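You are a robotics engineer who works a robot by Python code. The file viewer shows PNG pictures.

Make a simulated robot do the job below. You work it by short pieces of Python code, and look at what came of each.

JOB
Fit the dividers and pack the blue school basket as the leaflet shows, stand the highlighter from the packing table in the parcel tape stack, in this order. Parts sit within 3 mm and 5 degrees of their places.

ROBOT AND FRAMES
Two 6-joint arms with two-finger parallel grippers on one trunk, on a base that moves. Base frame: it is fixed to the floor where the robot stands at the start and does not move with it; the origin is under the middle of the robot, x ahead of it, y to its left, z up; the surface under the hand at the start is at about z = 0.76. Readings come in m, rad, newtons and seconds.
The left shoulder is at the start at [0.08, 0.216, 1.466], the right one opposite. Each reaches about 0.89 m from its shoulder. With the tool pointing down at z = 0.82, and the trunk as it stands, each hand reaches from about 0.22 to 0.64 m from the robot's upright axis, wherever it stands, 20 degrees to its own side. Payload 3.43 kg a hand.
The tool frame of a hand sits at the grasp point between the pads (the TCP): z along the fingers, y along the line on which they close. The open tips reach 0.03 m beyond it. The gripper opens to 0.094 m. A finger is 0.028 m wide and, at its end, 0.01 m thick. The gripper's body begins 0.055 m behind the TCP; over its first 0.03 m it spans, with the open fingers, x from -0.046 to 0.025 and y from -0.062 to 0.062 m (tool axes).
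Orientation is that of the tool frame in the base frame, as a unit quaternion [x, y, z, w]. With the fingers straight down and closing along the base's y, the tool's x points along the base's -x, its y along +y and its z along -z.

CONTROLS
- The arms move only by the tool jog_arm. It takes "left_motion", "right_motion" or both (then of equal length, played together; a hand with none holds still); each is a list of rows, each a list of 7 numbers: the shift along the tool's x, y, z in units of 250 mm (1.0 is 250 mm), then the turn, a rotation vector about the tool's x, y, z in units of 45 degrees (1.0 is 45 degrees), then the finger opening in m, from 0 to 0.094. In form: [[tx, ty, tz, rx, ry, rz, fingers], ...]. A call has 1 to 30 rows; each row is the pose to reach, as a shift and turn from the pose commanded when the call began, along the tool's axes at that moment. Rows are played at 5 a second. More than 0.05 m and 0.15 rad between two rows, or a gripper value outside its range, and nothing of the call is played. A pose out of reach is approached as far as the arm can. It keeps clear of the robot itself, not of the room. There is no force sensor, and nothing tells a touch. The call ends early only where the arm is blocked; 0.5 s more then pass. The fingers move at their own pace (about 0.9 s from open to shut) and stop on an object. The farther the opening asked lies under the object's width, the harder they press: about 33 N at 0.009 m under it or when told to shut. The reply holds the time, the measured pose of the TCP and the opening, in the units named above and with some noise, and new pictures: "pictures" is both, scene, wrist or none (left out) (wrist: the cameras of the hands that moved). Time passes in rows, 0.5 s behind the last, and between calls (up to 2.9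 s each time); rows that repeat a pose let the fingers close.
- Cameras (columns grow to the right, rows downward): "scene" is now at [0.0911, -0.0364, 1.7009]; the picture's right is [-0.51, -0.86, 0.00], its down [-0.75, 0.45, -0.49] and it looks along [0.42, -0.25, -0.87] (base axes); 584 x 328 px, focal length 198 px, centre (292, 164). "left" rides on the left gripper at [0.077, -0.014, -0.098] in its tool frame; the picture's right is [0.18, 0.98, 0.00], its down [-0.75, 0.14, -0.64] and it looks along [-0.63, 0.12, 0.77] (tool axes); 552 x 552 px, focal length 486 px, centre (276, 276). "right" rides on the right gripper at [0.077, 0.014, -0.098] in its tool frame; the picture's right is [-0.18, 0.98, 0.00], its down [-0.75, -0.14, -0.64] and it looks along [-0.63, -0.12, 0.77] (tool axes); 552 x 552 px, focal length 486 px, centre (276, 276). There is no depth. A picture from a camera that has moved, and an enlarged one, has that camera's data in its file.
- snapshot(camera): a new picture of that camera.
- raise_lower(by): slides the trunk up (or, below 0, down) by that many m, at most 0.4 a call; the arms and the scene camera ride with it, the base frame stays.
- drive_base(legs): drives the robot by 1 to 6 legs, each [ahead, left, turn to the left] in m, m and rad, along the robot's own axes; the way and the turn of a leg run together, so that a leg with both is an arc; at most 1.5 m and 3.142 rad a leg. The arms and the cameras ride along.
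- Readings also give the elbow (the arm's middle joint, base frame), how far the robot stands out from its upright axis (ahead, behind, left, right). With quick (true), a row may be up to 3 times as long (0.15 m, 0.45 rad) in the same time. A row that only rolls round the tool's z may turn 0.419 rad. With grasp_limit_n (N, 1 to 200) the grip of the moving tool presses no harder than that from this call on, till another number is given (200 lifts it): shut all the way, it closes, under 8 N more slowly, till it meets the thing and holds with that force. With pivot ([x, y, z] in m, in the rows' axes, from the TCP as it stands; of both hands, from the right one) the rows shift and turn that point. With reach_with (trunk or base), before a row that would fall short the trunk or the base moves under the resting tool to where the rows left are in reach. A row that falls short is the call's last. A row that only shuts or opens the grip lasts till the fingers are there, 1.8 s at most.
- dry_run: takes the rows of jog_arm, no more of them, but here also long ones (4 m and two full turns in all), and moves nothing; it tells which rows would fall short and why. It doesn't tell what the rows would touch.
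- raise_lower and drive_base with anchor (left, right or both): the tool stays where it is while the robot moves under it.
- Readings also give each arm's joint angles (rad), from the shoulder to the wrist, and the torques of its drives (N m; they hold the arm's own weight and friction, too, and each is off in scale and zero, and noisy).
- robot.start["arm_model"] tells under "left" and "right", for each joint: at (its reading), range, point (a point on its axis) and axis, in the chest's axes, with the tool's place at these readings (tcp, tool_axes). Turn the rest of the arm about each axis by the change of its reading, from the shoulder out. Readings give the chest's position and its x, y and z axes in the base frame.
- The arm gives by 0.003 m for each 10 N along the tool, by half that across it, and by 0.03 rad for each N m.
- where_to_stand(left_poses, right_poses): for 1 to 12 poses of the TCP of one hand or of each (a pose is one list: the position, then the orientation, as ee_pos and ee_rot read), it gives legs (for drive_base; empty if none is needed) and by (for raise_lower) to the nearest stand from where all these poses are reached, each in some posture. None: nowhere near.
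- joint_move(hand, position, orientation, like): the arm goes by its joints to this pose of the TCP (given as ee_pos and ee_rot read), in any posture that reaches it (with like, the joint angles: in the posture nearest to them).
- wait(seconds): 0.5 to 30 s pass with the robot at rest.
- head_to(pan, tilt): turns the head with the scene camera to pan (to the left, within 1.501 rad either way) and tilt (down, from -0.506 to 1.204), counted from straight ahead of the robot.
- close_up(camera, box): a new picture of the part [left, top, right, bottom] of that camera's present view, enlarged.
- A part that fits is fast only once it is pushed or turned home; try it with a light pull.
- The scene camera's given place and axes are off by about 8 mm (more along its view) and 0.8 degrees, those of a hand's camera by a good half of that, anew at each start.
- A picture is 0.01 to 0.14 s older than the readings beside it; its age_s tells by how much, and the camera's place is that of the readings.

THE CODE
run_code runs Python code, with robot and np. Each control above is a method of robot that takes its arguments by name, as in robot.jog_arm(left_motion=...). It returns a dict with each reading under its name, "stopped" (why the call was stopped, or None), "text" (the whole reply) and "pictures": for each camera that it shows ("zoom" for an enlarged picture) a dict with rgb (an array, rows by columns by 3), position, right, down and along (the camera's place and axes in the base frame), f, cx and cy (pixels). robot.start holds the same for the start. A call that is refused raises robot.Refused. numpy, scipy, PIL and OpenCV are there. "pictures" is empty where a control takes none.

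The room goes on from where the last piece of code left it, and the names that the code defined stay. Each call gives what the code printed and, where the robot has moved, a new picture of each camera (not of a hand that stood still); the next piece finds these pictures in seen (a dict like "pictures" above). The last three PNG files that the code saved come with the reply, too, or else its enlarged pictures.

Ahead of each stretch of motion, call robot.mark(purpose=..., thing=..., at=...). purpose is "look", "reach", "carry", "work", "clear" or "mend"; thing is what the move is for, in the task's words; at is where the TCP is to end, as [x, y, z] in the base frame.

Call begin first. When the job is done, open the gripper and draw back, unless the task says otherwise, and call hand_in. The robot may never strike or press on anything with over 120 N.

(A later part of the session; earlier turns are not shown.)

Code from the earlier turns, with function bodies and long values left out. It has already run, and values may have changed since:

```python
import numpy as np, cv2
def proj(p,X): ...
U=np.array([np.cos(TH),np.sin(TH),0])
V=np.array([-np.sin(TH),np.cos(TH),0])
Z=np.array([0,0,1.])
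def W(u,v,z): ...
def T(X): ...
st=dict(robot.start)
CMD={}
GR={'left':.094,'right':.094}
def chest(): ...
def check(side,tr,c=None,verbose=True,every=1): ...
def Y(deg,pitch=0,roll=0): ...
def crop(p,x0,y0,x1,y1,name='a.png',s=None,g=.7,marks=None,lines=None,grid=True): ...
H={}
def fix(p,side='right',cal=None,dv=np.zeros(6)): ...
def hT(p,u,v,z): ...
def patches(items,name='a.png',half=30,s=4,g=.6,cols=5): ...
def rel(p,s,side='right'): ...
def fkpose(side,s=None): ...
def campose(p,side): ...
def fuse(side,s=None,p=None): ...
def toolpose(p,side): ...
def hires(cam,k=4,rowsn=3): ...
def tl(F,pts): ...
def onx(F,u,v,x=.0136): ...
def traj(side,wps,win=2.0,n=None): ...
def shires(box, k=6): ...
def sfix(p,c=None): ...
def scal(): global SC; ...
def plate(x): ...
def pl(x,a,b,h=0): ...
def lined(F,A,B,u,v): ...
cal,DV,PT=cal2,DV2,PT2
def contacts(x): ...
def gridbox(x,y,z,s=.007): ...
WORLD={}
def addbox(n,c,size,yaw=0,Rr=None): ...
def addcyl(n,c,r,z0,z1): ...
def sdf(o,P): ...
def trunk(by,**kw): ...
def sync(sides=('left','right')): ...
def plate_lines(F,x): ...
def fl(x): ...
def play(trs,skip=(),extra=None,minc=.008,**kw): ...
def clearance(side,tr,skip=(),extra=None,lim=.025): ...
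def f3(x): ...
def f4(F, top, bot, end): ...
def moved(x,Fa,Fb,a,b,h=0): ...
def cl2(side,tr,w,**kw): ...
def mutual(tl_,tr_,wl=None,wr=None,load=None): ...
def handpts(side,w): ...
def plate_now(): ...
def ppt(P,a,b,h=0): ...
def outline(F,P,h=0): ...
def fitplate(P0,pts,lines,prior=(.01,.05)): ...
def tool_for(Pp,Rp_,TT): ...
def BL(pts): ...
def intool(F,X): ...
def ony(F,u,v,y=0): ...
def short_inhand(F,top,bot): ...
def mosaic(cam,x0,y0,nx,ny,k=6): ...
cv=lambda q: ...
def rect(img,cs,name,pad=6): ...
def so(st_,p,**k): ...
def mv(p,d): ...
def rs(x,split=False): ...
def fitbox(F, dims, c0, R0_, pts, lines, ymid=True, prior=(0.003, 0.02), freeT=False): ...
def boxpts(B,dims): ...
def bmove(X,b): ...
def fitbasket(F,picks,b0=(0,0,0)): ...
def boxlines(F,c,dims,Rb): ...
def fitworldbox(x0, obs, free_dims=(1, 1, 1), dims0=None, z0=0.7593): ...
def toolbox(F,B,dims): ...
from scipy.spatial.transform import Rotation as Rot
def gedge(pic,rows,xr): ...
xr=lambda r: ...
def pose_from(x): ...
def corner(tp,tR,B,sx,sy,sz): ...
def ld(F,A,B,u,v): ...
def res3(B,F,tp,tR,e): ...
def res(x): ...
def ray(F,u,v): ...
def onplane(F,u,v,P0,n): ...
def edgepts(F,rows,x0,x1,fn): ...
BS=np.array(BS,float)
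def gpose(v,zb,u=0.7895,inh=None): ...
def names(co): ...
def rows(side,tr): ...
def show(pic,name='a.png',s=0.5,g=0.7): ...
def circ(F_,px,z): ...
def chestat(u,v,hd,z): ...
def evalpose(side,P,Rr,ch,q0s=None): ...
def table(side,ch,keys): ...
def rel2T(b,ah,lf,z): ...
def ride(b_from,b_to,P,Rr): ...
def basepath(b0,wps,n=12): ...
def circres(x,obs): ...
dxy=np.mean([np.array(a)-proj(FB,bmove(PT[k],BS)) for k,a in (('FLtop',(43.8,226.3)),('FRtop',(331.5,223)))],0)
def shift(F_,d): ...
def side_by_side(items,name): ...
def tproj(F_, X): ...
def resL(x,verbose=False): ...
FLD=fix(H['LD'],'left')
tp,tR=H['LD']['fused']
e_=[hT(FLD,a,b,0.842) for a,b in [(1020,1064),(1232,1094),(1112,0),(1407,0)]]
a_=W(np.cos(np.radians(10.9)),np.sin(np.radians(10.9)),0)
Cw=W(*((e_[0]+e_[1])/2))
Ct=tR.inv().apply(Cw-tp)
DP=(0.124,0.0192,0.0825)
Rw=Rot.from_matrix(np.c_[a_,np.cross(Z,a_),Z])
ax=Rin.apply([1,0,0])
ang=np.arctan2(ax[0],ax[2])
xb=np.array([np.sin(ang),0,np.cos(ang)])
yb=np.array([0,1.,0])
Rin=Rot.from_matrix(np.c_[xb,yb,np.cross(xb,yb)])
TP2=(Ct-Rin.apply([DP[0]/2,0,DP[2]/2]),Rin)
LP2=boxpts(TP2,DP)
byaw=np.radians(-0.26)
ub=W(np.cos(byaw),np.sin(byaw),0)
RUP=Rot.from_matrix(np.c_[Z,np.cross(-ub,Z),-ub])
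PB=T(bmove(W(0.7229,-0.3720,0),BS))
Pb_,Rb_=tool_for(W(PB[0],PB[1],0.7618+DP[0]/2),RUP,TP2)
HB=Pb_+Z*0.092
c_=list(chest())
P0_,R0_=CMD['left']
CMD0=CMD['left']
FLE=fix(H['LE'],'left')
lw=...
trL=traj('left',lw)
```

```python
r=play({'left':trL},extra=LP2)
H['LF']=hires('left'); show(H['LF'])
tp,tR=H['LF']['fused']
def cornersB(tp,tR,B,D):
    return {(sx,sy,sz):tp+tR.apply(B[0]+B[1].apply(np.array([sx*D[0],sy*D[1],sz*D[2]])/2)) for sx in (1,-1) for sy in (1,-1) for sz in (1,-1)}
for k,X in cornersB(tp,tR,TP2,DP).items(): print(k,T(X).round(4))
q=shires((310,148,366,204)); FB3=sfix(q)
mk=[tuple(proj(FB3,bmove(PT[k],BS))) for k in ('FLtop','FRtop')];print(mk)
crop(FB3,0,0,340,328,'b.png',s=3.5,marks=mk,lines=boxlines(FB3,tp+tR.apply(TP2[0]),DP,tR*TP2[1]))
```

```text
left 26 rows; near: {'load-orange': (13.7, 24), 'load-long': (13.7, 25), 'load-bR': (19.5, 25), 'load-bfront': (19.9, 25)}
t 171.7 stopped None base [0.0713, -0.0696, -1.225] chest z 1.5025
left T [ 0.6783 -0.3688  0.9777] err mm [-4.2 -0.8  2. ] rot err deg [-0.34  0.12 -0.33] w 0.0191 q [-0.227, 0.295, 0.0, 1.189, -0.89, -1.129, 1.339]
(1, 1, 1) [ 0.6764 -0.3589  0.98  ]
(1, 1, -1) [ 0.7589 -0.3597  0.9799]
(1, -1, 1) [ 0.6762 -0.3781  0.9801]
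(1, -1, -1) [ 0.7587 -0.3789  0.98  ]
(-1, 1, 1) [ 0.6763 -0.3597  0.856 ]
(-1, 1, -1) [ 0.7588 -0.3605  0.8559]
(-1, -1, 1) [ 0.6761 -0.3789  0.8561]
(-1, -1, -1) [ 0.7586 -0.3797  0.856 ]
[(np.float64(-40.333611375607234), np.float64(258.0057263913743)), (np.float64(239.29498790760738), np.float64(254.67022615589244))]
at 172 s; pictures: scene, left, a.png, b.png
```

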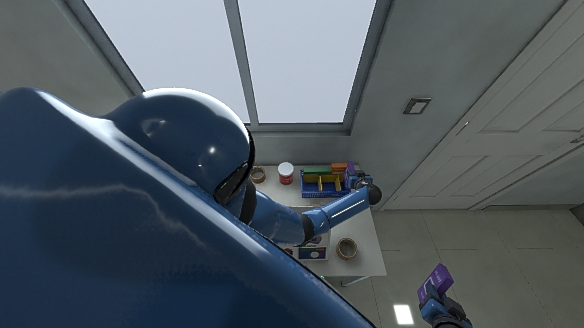

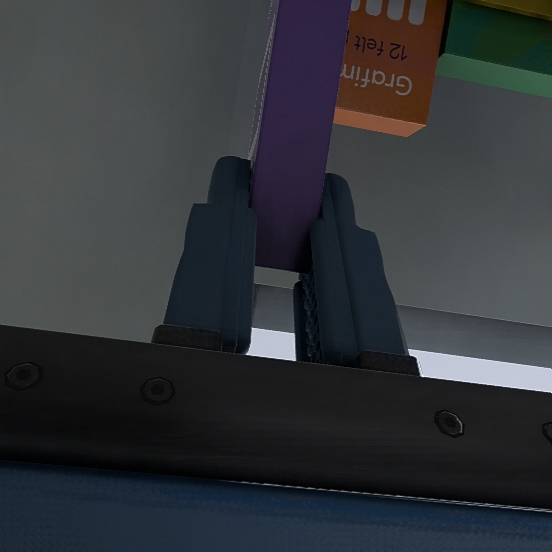

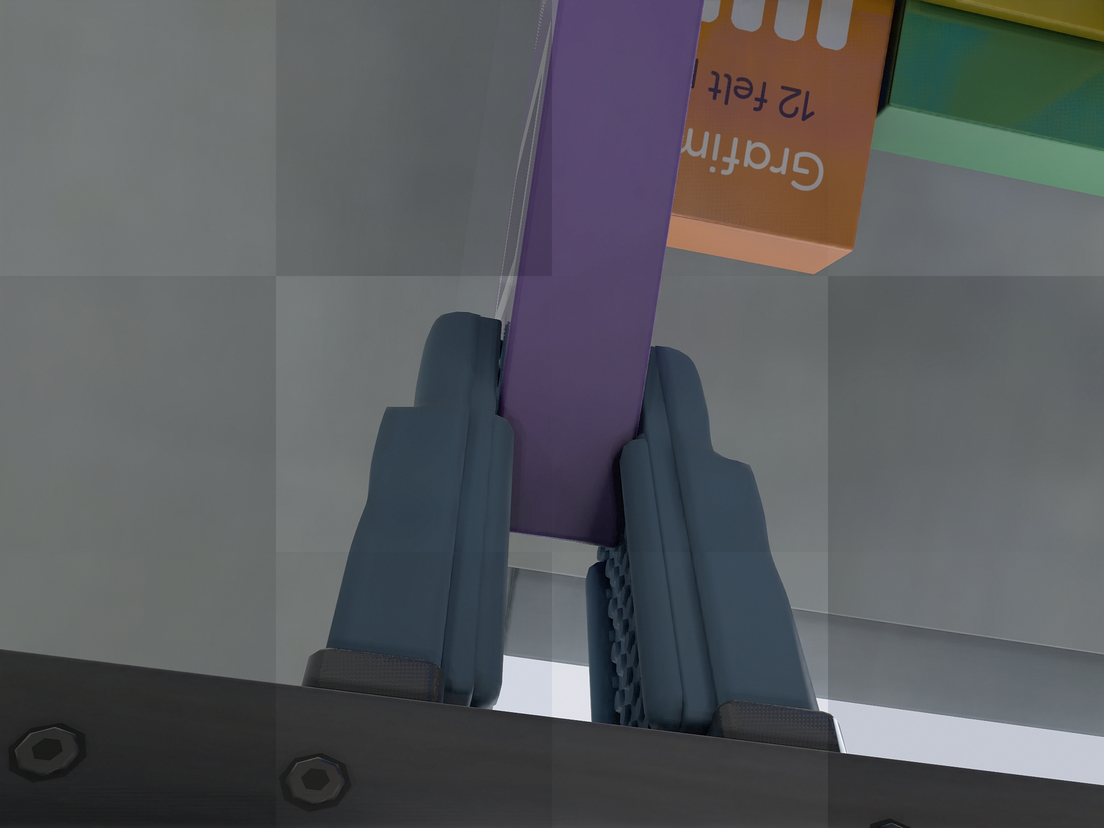

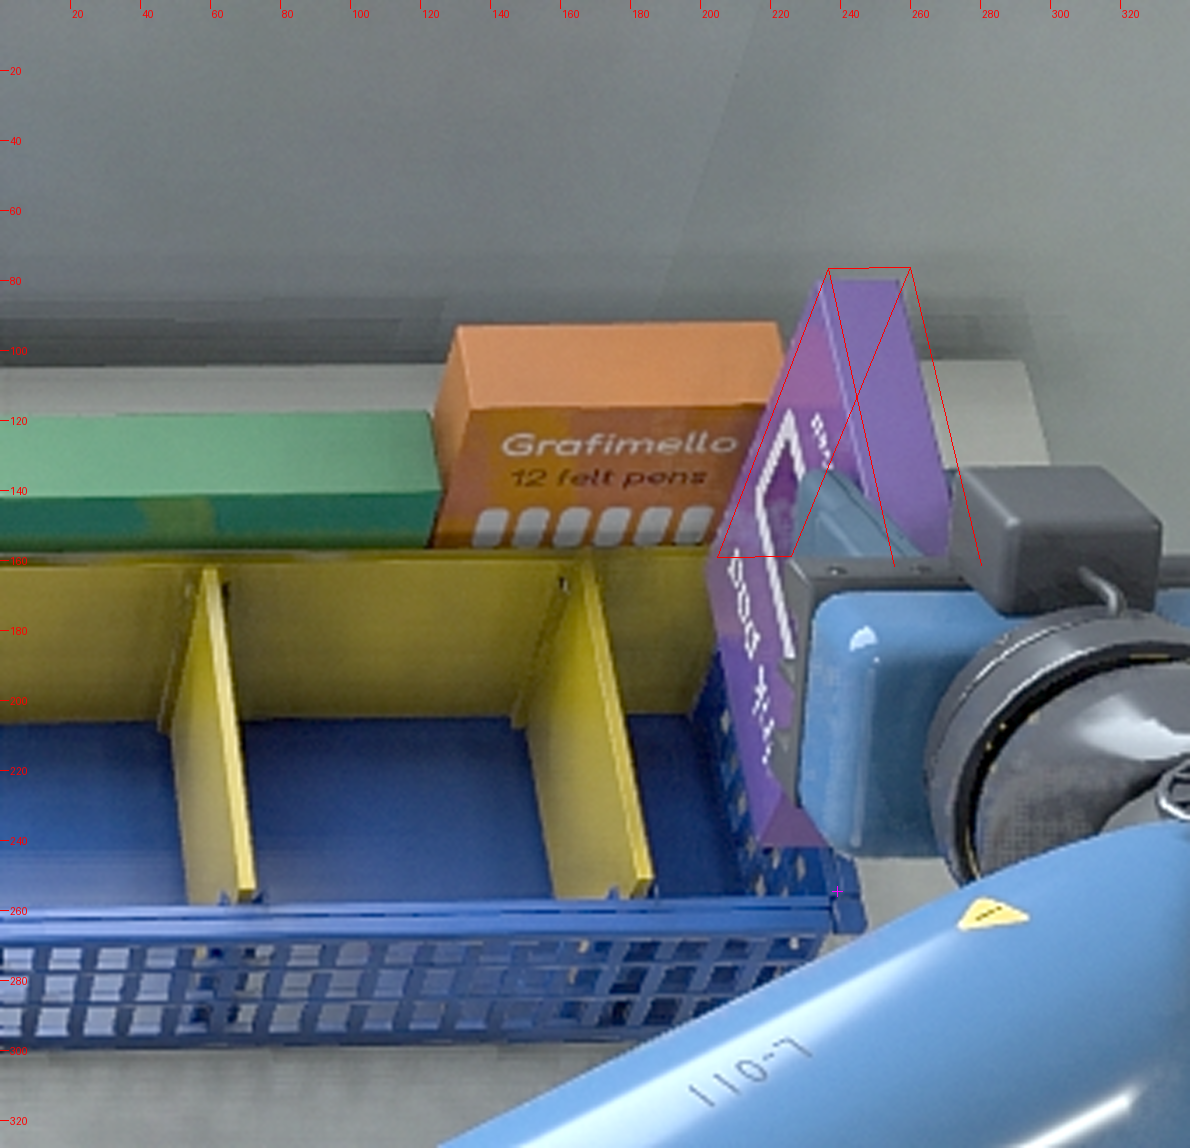

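```python
d3=np.array([237.2,256.2])-proj(FB3,bmove(PT['FRtop'],BS)); print(d3, np.array([134.3,116.8])-proj(FB3,W(0.7764,-0.2932,0.9025)))
F3s=shift(FB3,dxy)
CB=cornersB(tp,tR,TP2,DP)
for k,px in {(1,1,-1):(234,80),(1,-1,-1):(256.5,79.6),(-1,1,1):(216,241.7),(-1,1,-1):(202,160)}.items():
    print(k,(np.array(px)-proj(F3s,CB[k])).round(1),hT(F3s,*px,CB[k][2]).round(4),T(CB[k]).round(4))
FLF=fix(H['LF'],'left')
print('orange corners in left cam',np.array([1706,497])-proj(FLF,W(0.7764,-0.2932,0.9025)),np.array([1630,548])-proj(FLF,W(0.8014,-0.2933,0.9025)))
print(T(H['LF']['tcp'][0]),T(tp),T(CMD['left'][0]))
crop(FB3,190,200,260,270,'a.png',s=12)
```

```text
[-2.095   1.5298] [-2.2144  2.2568]
(1, 1, -1) [-0.4  1.9] [ 0.757  -0.359   0.9799] [ 0.7589 -0.3597  0.9799]
(1, -1, -1) [-1.4  1.7] [ 0.757  -0.3774  0.98  ] [ 0.7587 -0.3789  0.98  ]
(-1, 1, 1) [-2.4  0.4] [ 0.6759 -0.3576  0.856 ] [ 0.6763 -0.3597  0.856 ]
(-1, 1, -1) [-0.7 -0.6] [ 0.7595 -0.36    0.8559] [ 0.7588 -0.3605  0.8559]
orange corners in left cam [-19.0496  -8.533 ] [-15.5956  -4.0857]
[ 0.6783 -0.3688  0.9777] [ 0.6788 -0.3685  0.978 ] [ 0.6825 -0.3679  0.9757]
at 172 s; pictures: a.png
```

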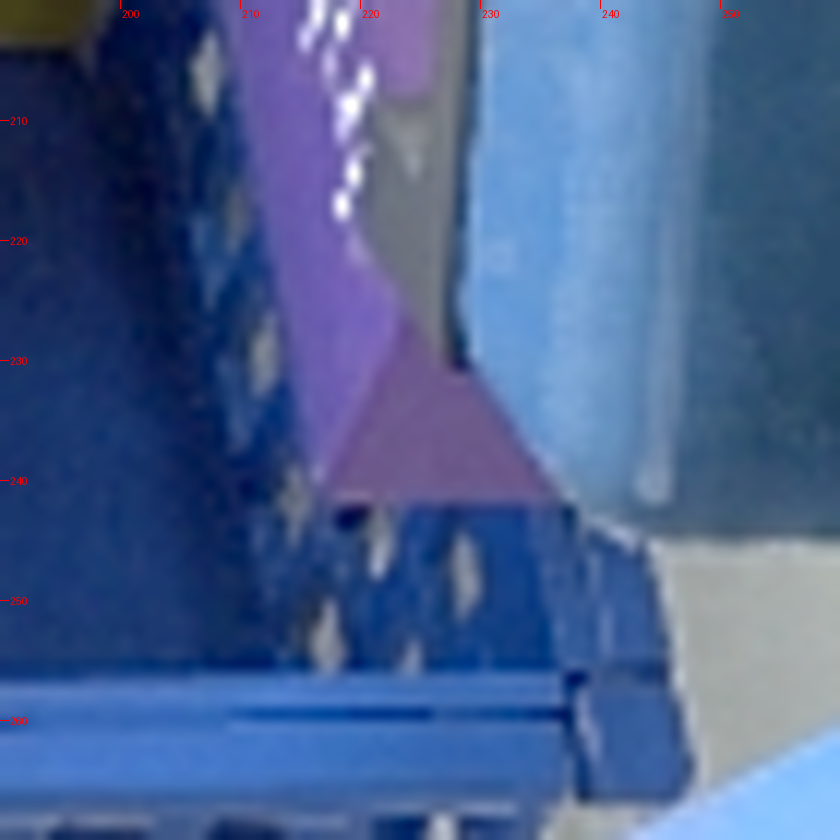

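```python
P0_,R0_=CMD['left']
cB=tp+tR.apply(TP2[0])
dR=Rot.from_rotvec(Z*np.radians(0.6)+U*np.radians(0.35))
R1_=dR*R0_; P1_=cB+dR.apply(P0_-cB)+U*0.0042+V*0.001
print(T(dR.apply([0,0,-0.124])))
trL=traj('left',[(P1_-Z*0.006,R1_,0.0,0.004),(P1_-Z*0.032,R1_,0.0,0.008)],win=1.0)
r=play({'left':trL},extra=LP2,minc=0.0005,skip=('bR','bfront'))
H['LG']=hires('left'); tp,tR=H['LG']['fused']; CB=cornersB(tp,tR,TP2,DP)
for k,X in CB.items(): print(k,T(X).round(4))
q=shires((310,148,366,204)); FB3=sfix(q); F3s=shift(FB3,dxy)
crop(F3s,100,60,300,310,'b.png',s=5,marks=[tuple(proj(F3s,X)) for X in CB.values()]+[tuple(proj(F3s,bmove(PT['FRtop'],BS)))])
FLG=fix(H['LG'],'left'); crop(FLG,500,0,2000,1300,'a.png',s=0.6,marks=[tuple(proj(FLG,X)) for X in (W(0.7764,-0.2932,0.9025),W(0.8014,-0.2933,0.9025))])
print(st['left_joint torques'])
```

```text
[-0.      0.0008 -0.124 ]
left 7 rows; near: {'load-long': (2.7, 5), 'load-orange': (9.5, 5), 'load-shortA': (21.7, 3)}
t 173.5 stopped None base [0.0713, -0.0696, -1.225] chest z 1.5025
left T [ 0.6844 -0.3682  0.9476] err mm [-2.3 -0.6  3.8] rot err deg [-0.16  0.11 -0.42] w 0.0191 q [-0.218, 0.34, 0.0, 1.018, -0.941, -1.059, 1.442]
(1, 1, 1) [ 0.6821 -0.3583  0.9487]
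(1, 1, -1) [ 0.7646 -0.3583  0.9485]
(1, -1, 1) [ 0.6821 -0.3775  0.9486]
(1, -1, -1) [ 0.7646 -0.3775  0.9484]
(-1, 1, 1) [ 0.6818 -0.3578  0.8247]
(-1, 1, -1) [ 0.7643 -0.3578  0.8245]
(-1, -1, 1) [ 0.6818 -0.377   0.8246]
(-1, -1, -1) [ 0.7643 -0.377   0.8244]
[-0.52, 14.52, 0.36, 8.46, -0.92, 0.12, 0.1]
at 174 s; pictures: scene, left, b.png, a.png
```

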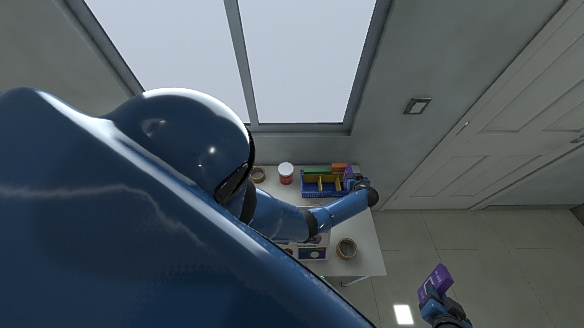

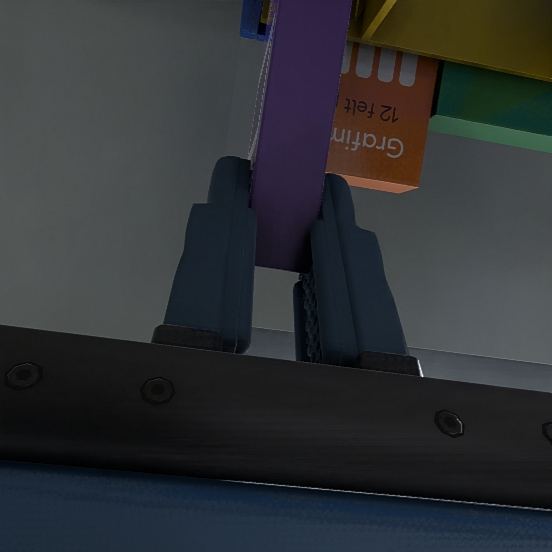

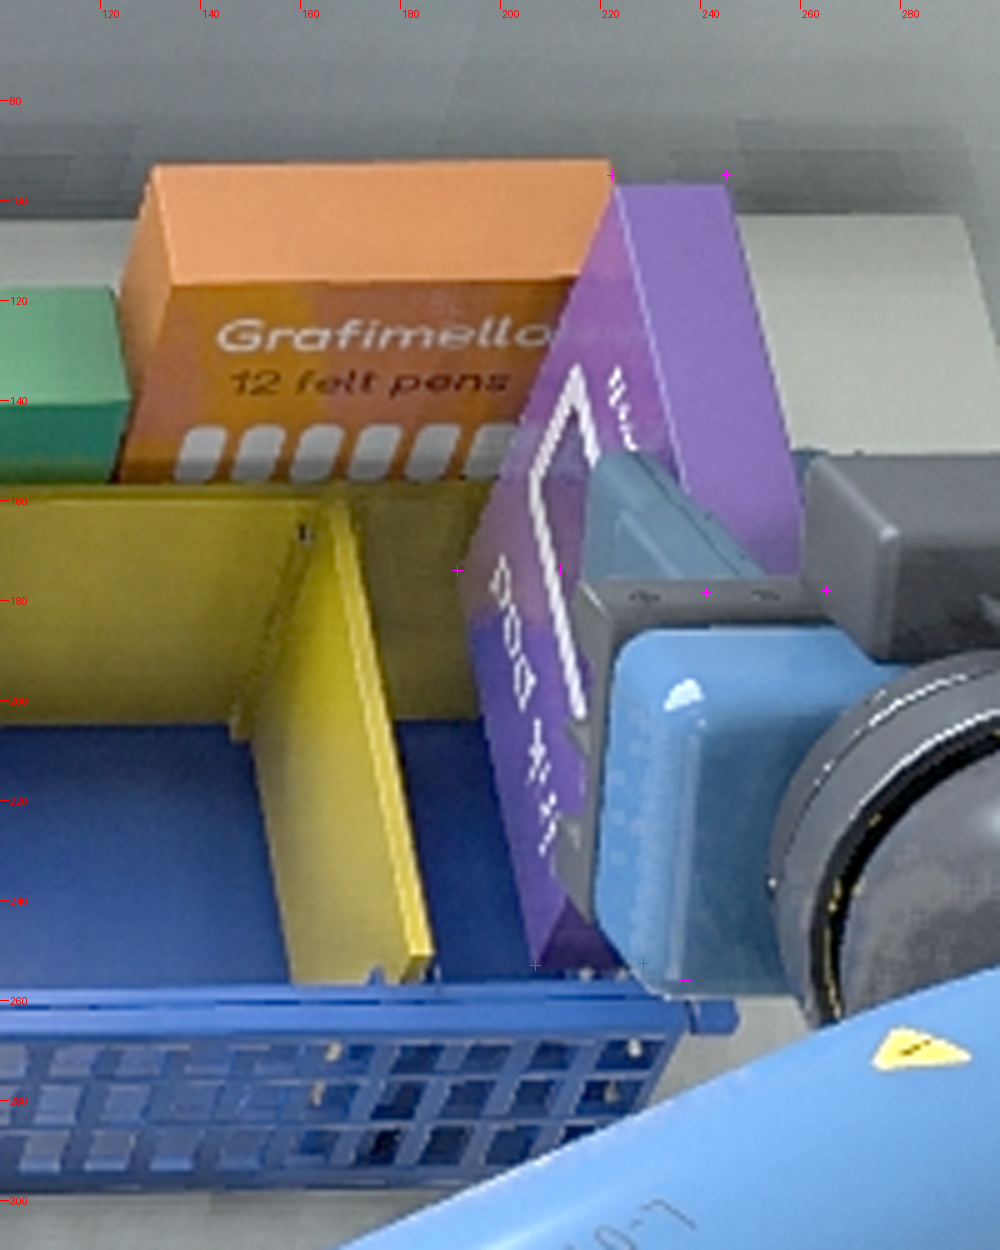

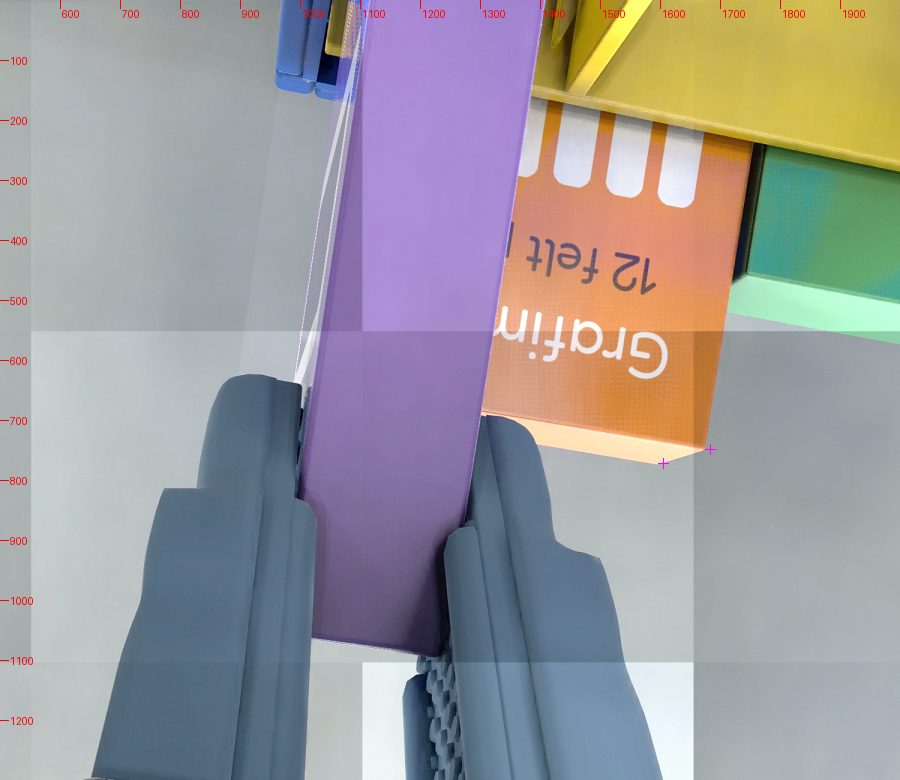

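```python
P0_,R0_=CMD['left']
P1_=P0_-U*0.001-V*0.0005-Z*0.0622
trL=traj('left',[(P1_+Z*0.008,R0_,0.0,0.016),(P1_,R0_,0.0,0.005)])
r=play({'left':trL},minc=0.004)
H['LH']=hires('left'); tp,tR=H['LH']['fused']; CB=cornersB(tp,tR,TP2,DP)
for k,X in CB.items(): print(k,T(X).round(4))
q=shires((310,148,366,204)); FB3=sfix(q); F3s=shift(FB3,dxy)
crop(F3s,100,60,300,310,'b.png',s=5,marks=[tuple(proj(F3s,X)) for X in CB.values()]+[tuple(proj(F3s,bmove(PT['FRtop'],BS)))])
FLG=fix(H['LH'],'left'); crop(FLG,500,0,2000,1300,'a.png',s=0.7,marks=[tuple(proj(FLG,X)) for X in (W(0.7764,-0.2932,0.9025),W(0.8014,-0.2933,0.9025),bmove(PT['FRtop'],BS))])
print(st['left_joint torques'])
```

```text
left 7 rows; near: {'fing-bR': (17.8, 6), 'fing-shortA': (24.8, 6)}
t 175.3 stopped None base [0.0713, -0.0696, -1.225] chest z 1.5039
left T [ 0.6815 -0.3677  0.8863] err mm [-4.2  0.5  4.7] rot err deg [-0.09  0.02 -0.26] w 0.0191 q [-0.223, 0.485, 0.0, 0.564, -1.122, -0.904, 1.766]
(1, 1, 1) [ 0.6795 -0.3586  0.8879]
(1, 1, -1) [ 0.762  -0.3585  0.8879]
(1, -1, 1) [ 0.6795 -0.3778  0.8879]
(1, -1, -1) [ 0.762  -0.3777  0.8879]
(-1, 1, 1) [ 0.6795 -0.3581  0.7639]
(-1, 1, -1) [ 0.762  -0.3581  0.7639]
(-1, -1, 1) [ 0.6795 -0.3773  0.7639]
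(-1, -1, -1) [ 0.762  -0.3773  0.7639]
[-1.06, 15.79, 0.43, 6.61, -0.81, -0.23, 0.17]
at 175 s; pictures: scene, left, b.png, a.png
```

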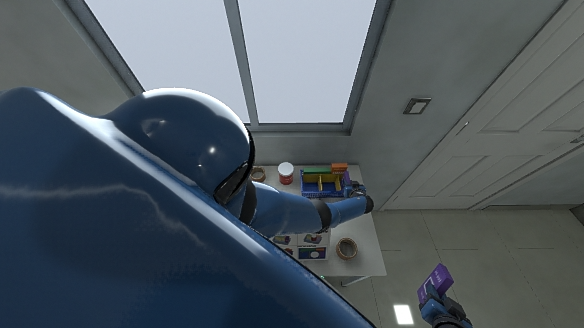

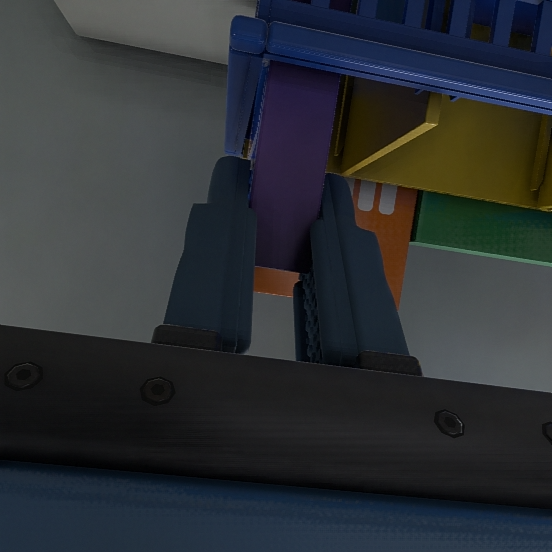

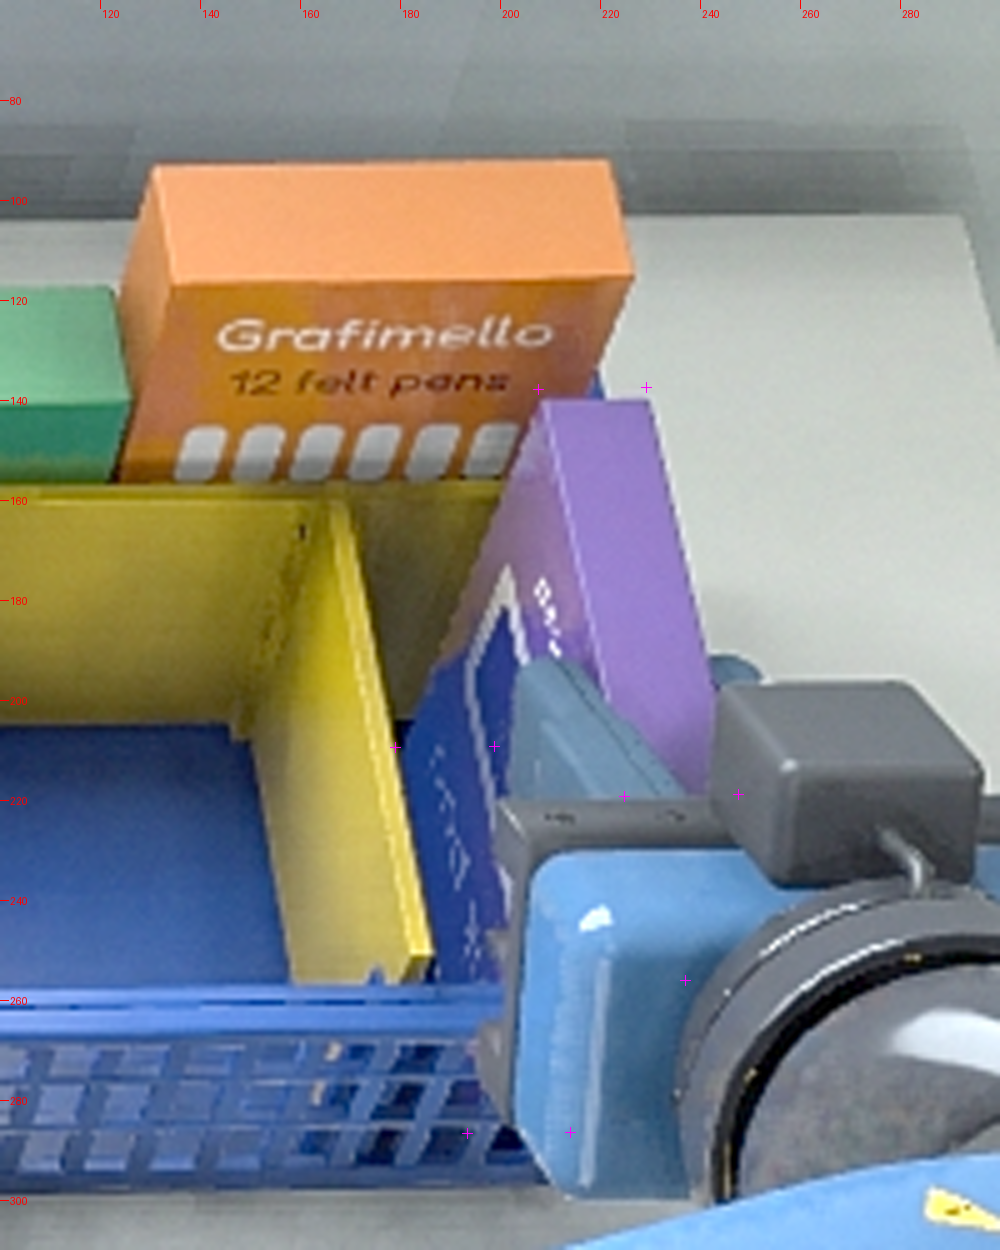

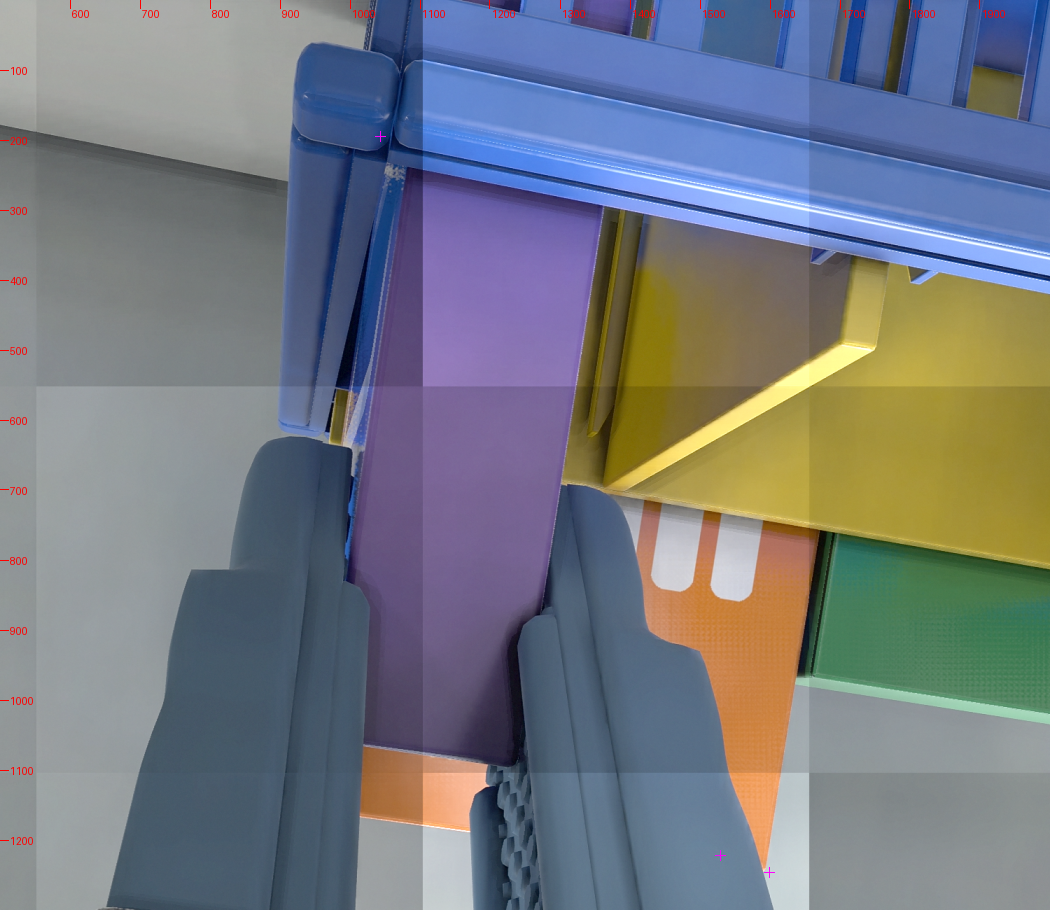

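```python
addbox('purpleB',(0.7208,-0.368,0.8238),(0.0825,0.0192,0.124))
print(T(CMD['right'][0]))
TP1=(np.array([0.0,0,0.0497]),Rot.identity()); DP1=(0.124,0.0192,0.0825); LP1=boxpts(TP1,DP1)
ch=chest()
for (u_,v_,z_,yw) in [(0.50,-0.46,0.96,-15),(0.46,-0.44,0.96,-10),(0.42,-0.45,0.96,-10),(0.46,-0.44,0.94,0),(0.42,-0.47,0.95,0)]:
    RR=Y(yw,90); PR=W(u_,v_,z_); cb=PR+RR.apply(TP1[0])
    RL=Y(yw-90,0); PL=cb+Z*(0.062+0.018)
    a=evalpose('right',PR,RR,ch,[np.array([0.3,0.0,0,1.3,1.0,0.8,-1.0]),np.array([0.3,0.0,0,1.3,-1.0,-0.8,1.0]),np.array(st['right_joint angles'])])
    b=evalpose('left',PL,RL,ch); c=evalpose('left',PL+Z*0.04,RL,ch)
    print((u_,v_,z_,yw),'R',round(a[1],4),a[0].round(2),round(a[2],2),round(a[3],3),'L',round(b[1],4),b[0].round(2),round(c[2],2),round(b[3],3))
print(st['right_joint angles'])
```

```text
[ 0.198  -0.4764  1.0923]
(0.5, -0.46, 0.96, -15) R 0.0 [-0.39  0.21  0.    0.81 -0.39  0.59  0.33] 0.77 0.205 L 0.0 [-0.26  0.64  0.    1.08  0.   -1.72 -0.7 ] 0.17 0.222
(0.46, -0.44, 0.96, -10) R 0.0 [-0.34  0.07  0.    0.99 -0.65  0.61  0.56] 0.96 0.216 L 0.0 [-0.31  0.51  0.    1.3   0.   -1.81 -0.57] 0.09 0.21
(0.42, -0.45, 0.96, -10) R 0.0 [-0.24 -0.01  0.    1.1  -0.8   0.65  0.69] 1.06 0.246 L 0.0 [-0.39  0.5   0.    1.32  0.   -1.82 -0.49] 0.08 0.219
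(0.46, -0.44, 0.94, 0) R 0.0 [-0.25  0.19  0.    0.76 -0.89  0.85  0.68] 0.72 0.232 L 0.0 [-0.3   0.48  0.    1.28  0.   -1.77 -0.4 ] 0.13 0.2
(0.42, -0.47, 0.95, 0) R 0.0 [-0.1   0.12  0.    0.9  -1.07  0.91  0.84] 0.87 0.278 L 0.0 [-0.39  0.53  0.    1.24  0.   -1.77 -0.31] 0.13 0.221
[0.079, -0.471, 0.0, 2.393, 0.216, -1.168, -0.291]
at 175 s; pictures: none, as the robot has not moved
```

```python
qL=np.array(st['left_joint angles']); qR=np.array(st['right_joint angles'])
qa=evalpose('left',W(0.721,-0.342,0.99),Y(-90),ch)[0]; print(qa.round(2))
# left tool in right tool frame: z_left = +x_right, y_left = +-z_right
def leftgrasp(PR,RR,back=0.0,inh=TP1):
    Rb=RR*inh[1]; cb=PR+RR.apply(inh[0])
    zl=Rb.apply([1,0,0]); xl=Rb.apply([0,1,0]); yl=np.cross(zl,xl)
    RL=Rot.from_matrix(np.c_[xl,yl,zl])
    return cb-zl*(0.062+0.018+back)+xl*0.005,RL
print(np.degrees((Y(-90).inv()*leftgrasp(W(0,0,0),Y(0,90))[1]).as_rotvec()))
out=[]
wq=np.array([1.5,2,0,1.5,0.6,0.6,0.4])
for u_ in (0.36,0.42,0.48):
  for v_ in (-0.42,-0.48):
    for z_ in (0.97,1.01,1.05):
      for ps in (15,30,45):
        for pt in (45,60,75):
            RR=Y(ps,pt); PR=W(u_,v_,z_)
            a=evalpose('right',PR,RR,ch,[np.array([0,0.0,0,1.5,1.0,-1.0,-1.0])])
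            if a[1]>0.001 or a[2]<0.25 or abs(a[0][5])<0.6: continue
            b=evalpose('left',*leftgrasp(PR,RR),ch); c=evalpose('left',*leftgrasp(PR,RR,0.045),ch)
            if max(b[1],c[1])>0.001 or min(b[2],c[2])<0.2: continue
            cost=np.abs(wq*(a[0]-qR)).sum()+np.abs(wq*(c[0]-qL)).sum()+np.abs(wq*(b[0]-qa)).sum()
            out.append((round(cost,2),u_,v_,z_,ps,pt,a[0].round(2),b[0].round(2),round(c[2],2),round(b[3],3)))
out.sort(key=lambda o:o[0])
for o in out[:12]: print(o)
```

```text
[ 0.12  0.64  0.    0.93 -0.   -1.56 -0.83]
[ 0. -0.  0.]
(np.float64(7.92), 0.36, -0.48, 0.97, 15, 45, array([-0.02,  0.03,  0.  ,  1.57,  0.73, -1.27, -1.22]), array([-0.15,  0.55,  0.  ,  0.88,  0.75, -1.68, -0.3 ]), np.float64(0.22), np.float64(0.157))
(np.float64(8.75), 0.42, -0.48, 0.97, 15, 45, array([-0.13,  0.15,  0.  ,  1.42,  0.7 , -1.18, -1.14]), array([-0.06,  0.74,  0.  ,  0.55,  0.72, -1.63, -0.47]), np.float64(0.27), np.float64(0.19))
(np.float64(9.54), 0.42, -0.48, 0.97, 30, 45, array([-0.09,  0.26,  0.  ,  1.28,  0.77, -1.36, -1.4 ]), array([-0.03,  0.45,  0.  ,  1.05,  0.78, -1.63, -0.15]), np.float64(0.26), np.float64(0.14))
(np.float64(9.65), 0.48, -0.48, 0.97, 15, 60, array([-0.16,  0.26,  0.  ,  1.14,  1.05, -0.97, -1.41]), array([-0.06,  0.73,  0.  ,  0.74,  0.48, -1.67, -0.38]), np.float64(0.22), np.float64(0.214))
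(np.float64(9.68), 0.48, -0.48, 0.97, 30, 45, array([-0.18,  0.4 ,  0.  ,  1.06,  0.77, -1.24, -1.39]), array([ 0.06,  0.62,  0.  ,  0.77,  0.76, -1.61, -0.29]), np.float64(0.29), np.float64(0.173))
(np.float64(10.03), 0.36, -0.48, 0.97, 30, 45, array([ 0.01,  0.13,  0.  ,  1.44,  0.78, -1.46, -1.45]), array([-0.13,  0.33,  0.  ,  1.24,  0.78, -1.61, -0.04]), np.float64(0.28), np.float64(0.127))
(np.float64(11.73), 0.48, -0.48, 0.97, 45, 45, array([-0.16,  0.55,  0.  ,  0.82,  0.8 , -1.37, -1.66]), array([ 0.07,  0.37,  0.  ,  1.17,  0.79, -1.55, -0.01]), np.float64(0.34), np.float64(0.136))
(np.float64(11.86), 0.48, -0.48, 1.01, 45, 45, array([-0.16,  0.51,  0.  ,  1.01,  0.79, -1.48, -1.55]), array([ 0.07,  0.37,  0.  ,  1.31,  0.79, -1.64,  0.09]), np.float64(0.26), np.float64(0.153))
(np.float64(11.97), 0.42, -0.48, 0.97, 45, 45, array([-0.08,  0.38,  0.  ,  1.1 ,  0.79, -1.51, -1.64]), array([-0.03,  0.25,  0.  ,  1.36,  0.78, -1.52,  0.1 ]), np.float64(0.37), np.float64(0.12))
(np.float64(12.12), 0.42, -0.48, 1.01, 45, 45, array([-0.08,  0.36,  0.  ,  1.25,  0.79, -1.6 , -1.54]), array([-0.03,  0.25,  0.  ,  1.48,  0.78, -1.61,  0.19]), np.float64(0.28), np.float64(0.145))
(np.float64(12.18), 0.36, -0.48, 0.97, 45, 45, array([ 0.02,  0.25,  0.  ,  1.29,  0.78, -1.62, -1.66]), array([-0.14,  0.15,  0.  ,  1.49,  0.77, -1.46,  0.21]), np.float64(0.42), np.float64(0.117))
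(np.float64(12.29), 0.36, -0.48, 1.01, 45, 45, array([ 0.02,  0.24,  0.  ,  1.43,  0.79, -1.71, -1.57]), array([-0.14,  0.15,  0.  ,  1.62,  0.76, -1.55,  0.3 ]), np.float64(0.33), np.float64(0.148))
at 175 s; pictures: none, as the robot has not moved
```

```python
P0_,R0_=CMD['left']; fL=R0_.apply([0,0,1])
PRh=W(0.44,-0.47,0.97); RRh=Y(25,55)
PLg,RLg=leftgrasp(PRh,RRh); PLh,_=leftgrasp(PRh,RRh,0.04)
Pq=P0_-Z*0.001
CMD0=CMD['left']; CMD['left']=(Pq,R0_); GR['left']=0.042
lw=[(Pq-fL*0.02+Z*0.03,R0_,0.042,0.014),(W(0.65,-0.385,1.0),Y(-20,25),0.094,0.03,0.12),(PLh+RLg.apply([0,0,-0.012]),RLg,0.094,0.03,0.12),(PLh,RLg,0.094,0.01)]
trL=traj('left',lw); n_=len(trL)
trR=traj('right',[(CMD['right'][0],CMD['right'][1],0.0,0.03),(PRh,RRh,0.0,0.03,0.1)],n=n_-4)
trR=[(*CMD['right'],0.0)]*4+list(trR)
print(n_,len(trR))
clearance('left',trL,lim=0.04); clearance('right',trR,extra=LP1,lim=0.06); check('left',trL); check('right',trR)
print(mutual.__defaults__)
from scipy.spatial import cKDTree
def mut(trL,trR,loadR=None,loadL=None):
    out=[]
    for (p,q,g),(p2,q2,g2) in zip(trL,trR):
        A=np.vstack(list(handpts('left',max(g,0.02)))+([loadL] if loadL is not None else [])); B=np.vstack(list(handpts('right',max(g2,0.02)))+([loadR] if loadR is not None else []))
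        out.append(cKDTree(p+q.apply(A)).query(p2+q2.apply(B))[0].min())
    return (np.array(out)*1000).round(0)
print(mut(trL,trR,LP1))
CMD['left']=CMD0; GR['left']=0.0
```

```text
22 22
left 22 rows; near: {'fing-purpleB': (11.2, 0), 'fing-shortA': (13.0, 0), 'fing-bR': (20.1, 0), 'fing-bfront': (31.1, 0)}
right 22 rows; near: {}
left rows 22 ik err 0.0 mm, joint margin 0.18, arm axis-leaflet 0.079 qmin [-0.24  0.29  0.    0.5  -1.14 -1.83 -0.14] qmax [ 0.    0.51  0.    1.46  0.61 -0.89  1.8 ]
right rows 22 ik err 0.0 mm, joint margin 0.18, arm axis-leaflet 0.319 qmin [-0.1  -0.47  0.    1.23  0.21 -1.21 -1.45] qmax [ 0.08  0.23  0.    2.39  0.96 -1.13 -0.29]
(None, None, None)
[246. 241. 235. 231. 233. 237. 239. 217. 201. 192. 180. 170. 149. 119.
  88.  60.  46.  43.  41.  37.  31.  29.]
at 175 s; pictures: none, as the robot has not moved
```

```python
robot.mark(purpose='clear',thing='purple ink pad, placed against the end wall',at=[float(x) for x in Pq-fL*0.02+Z*0.03])
r=play({'left':[(Pq,R0_,0.0),(Pq,R0_,0.042)]},skip=('purpleB',),minc=0.004,pictures='none')
robot.mark(purpose='reach',thing='other purple ink pad, handed from the right hand to the left',at=[float(x) for x in PLg])
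r=play({'left':trL,'right':trR},extra={'right':LP1},minc=0.006)
H['HL']=hires('left'); H['HR']=hires('right'); show(H['HL'],'a.png'); show(H['HR'],'b.png')
q=shires((316,160,412,232)); FH=sfix(q); show(q,'c.png',2,0.8)
```

```text
left 2 rows; near: {'fing-shortA': (9.6, 1), 'fing-bR': (16.7, 1)}
t 176.4 stopped None base [0.0713, -0.0696, -1.225] chest z 1.5038
left T [ 0.6815 -0.3674  0.8822] err mm [-4.1  0.7  1.6] rot err deg [-0.06  0.13 -0.37] w 0.0419 q [-0.223, 0.494, 0.0, 0.541, -1.131, -0.897, 1.782]
left 22 rows; near: {'fing-purpleB': (11.2, 0), 'fing-shortA': (13.0, 0), 'fing-bR': (20.1, 0)}
right 22 rows; near: {}
t 181.3 stopped None base [0.0713, -0.0696, -1.225] chest z 1.5038
left T [ 0.5345 -0.4173  1.043 ] err mm [-2.7  1.9  3.2] rot err deg [-0.33 -0.06 -0.11] w 0.0941 q [-0.014, 0.497, 0.0, 1.216, 0.616, -1.831, -0.129]
right T [ 0.44   -0.4693  0.9712] err mm [0.  0.7 1.2] rot err deg [0.16 0.09 0.16] w 0.0185 q [-0.098, 0.227, 0.0, 1.239, 0.956, -1.211, -1.442]
at 181 s; pictures: scene, right, left, a.png, b.png, c.png
```

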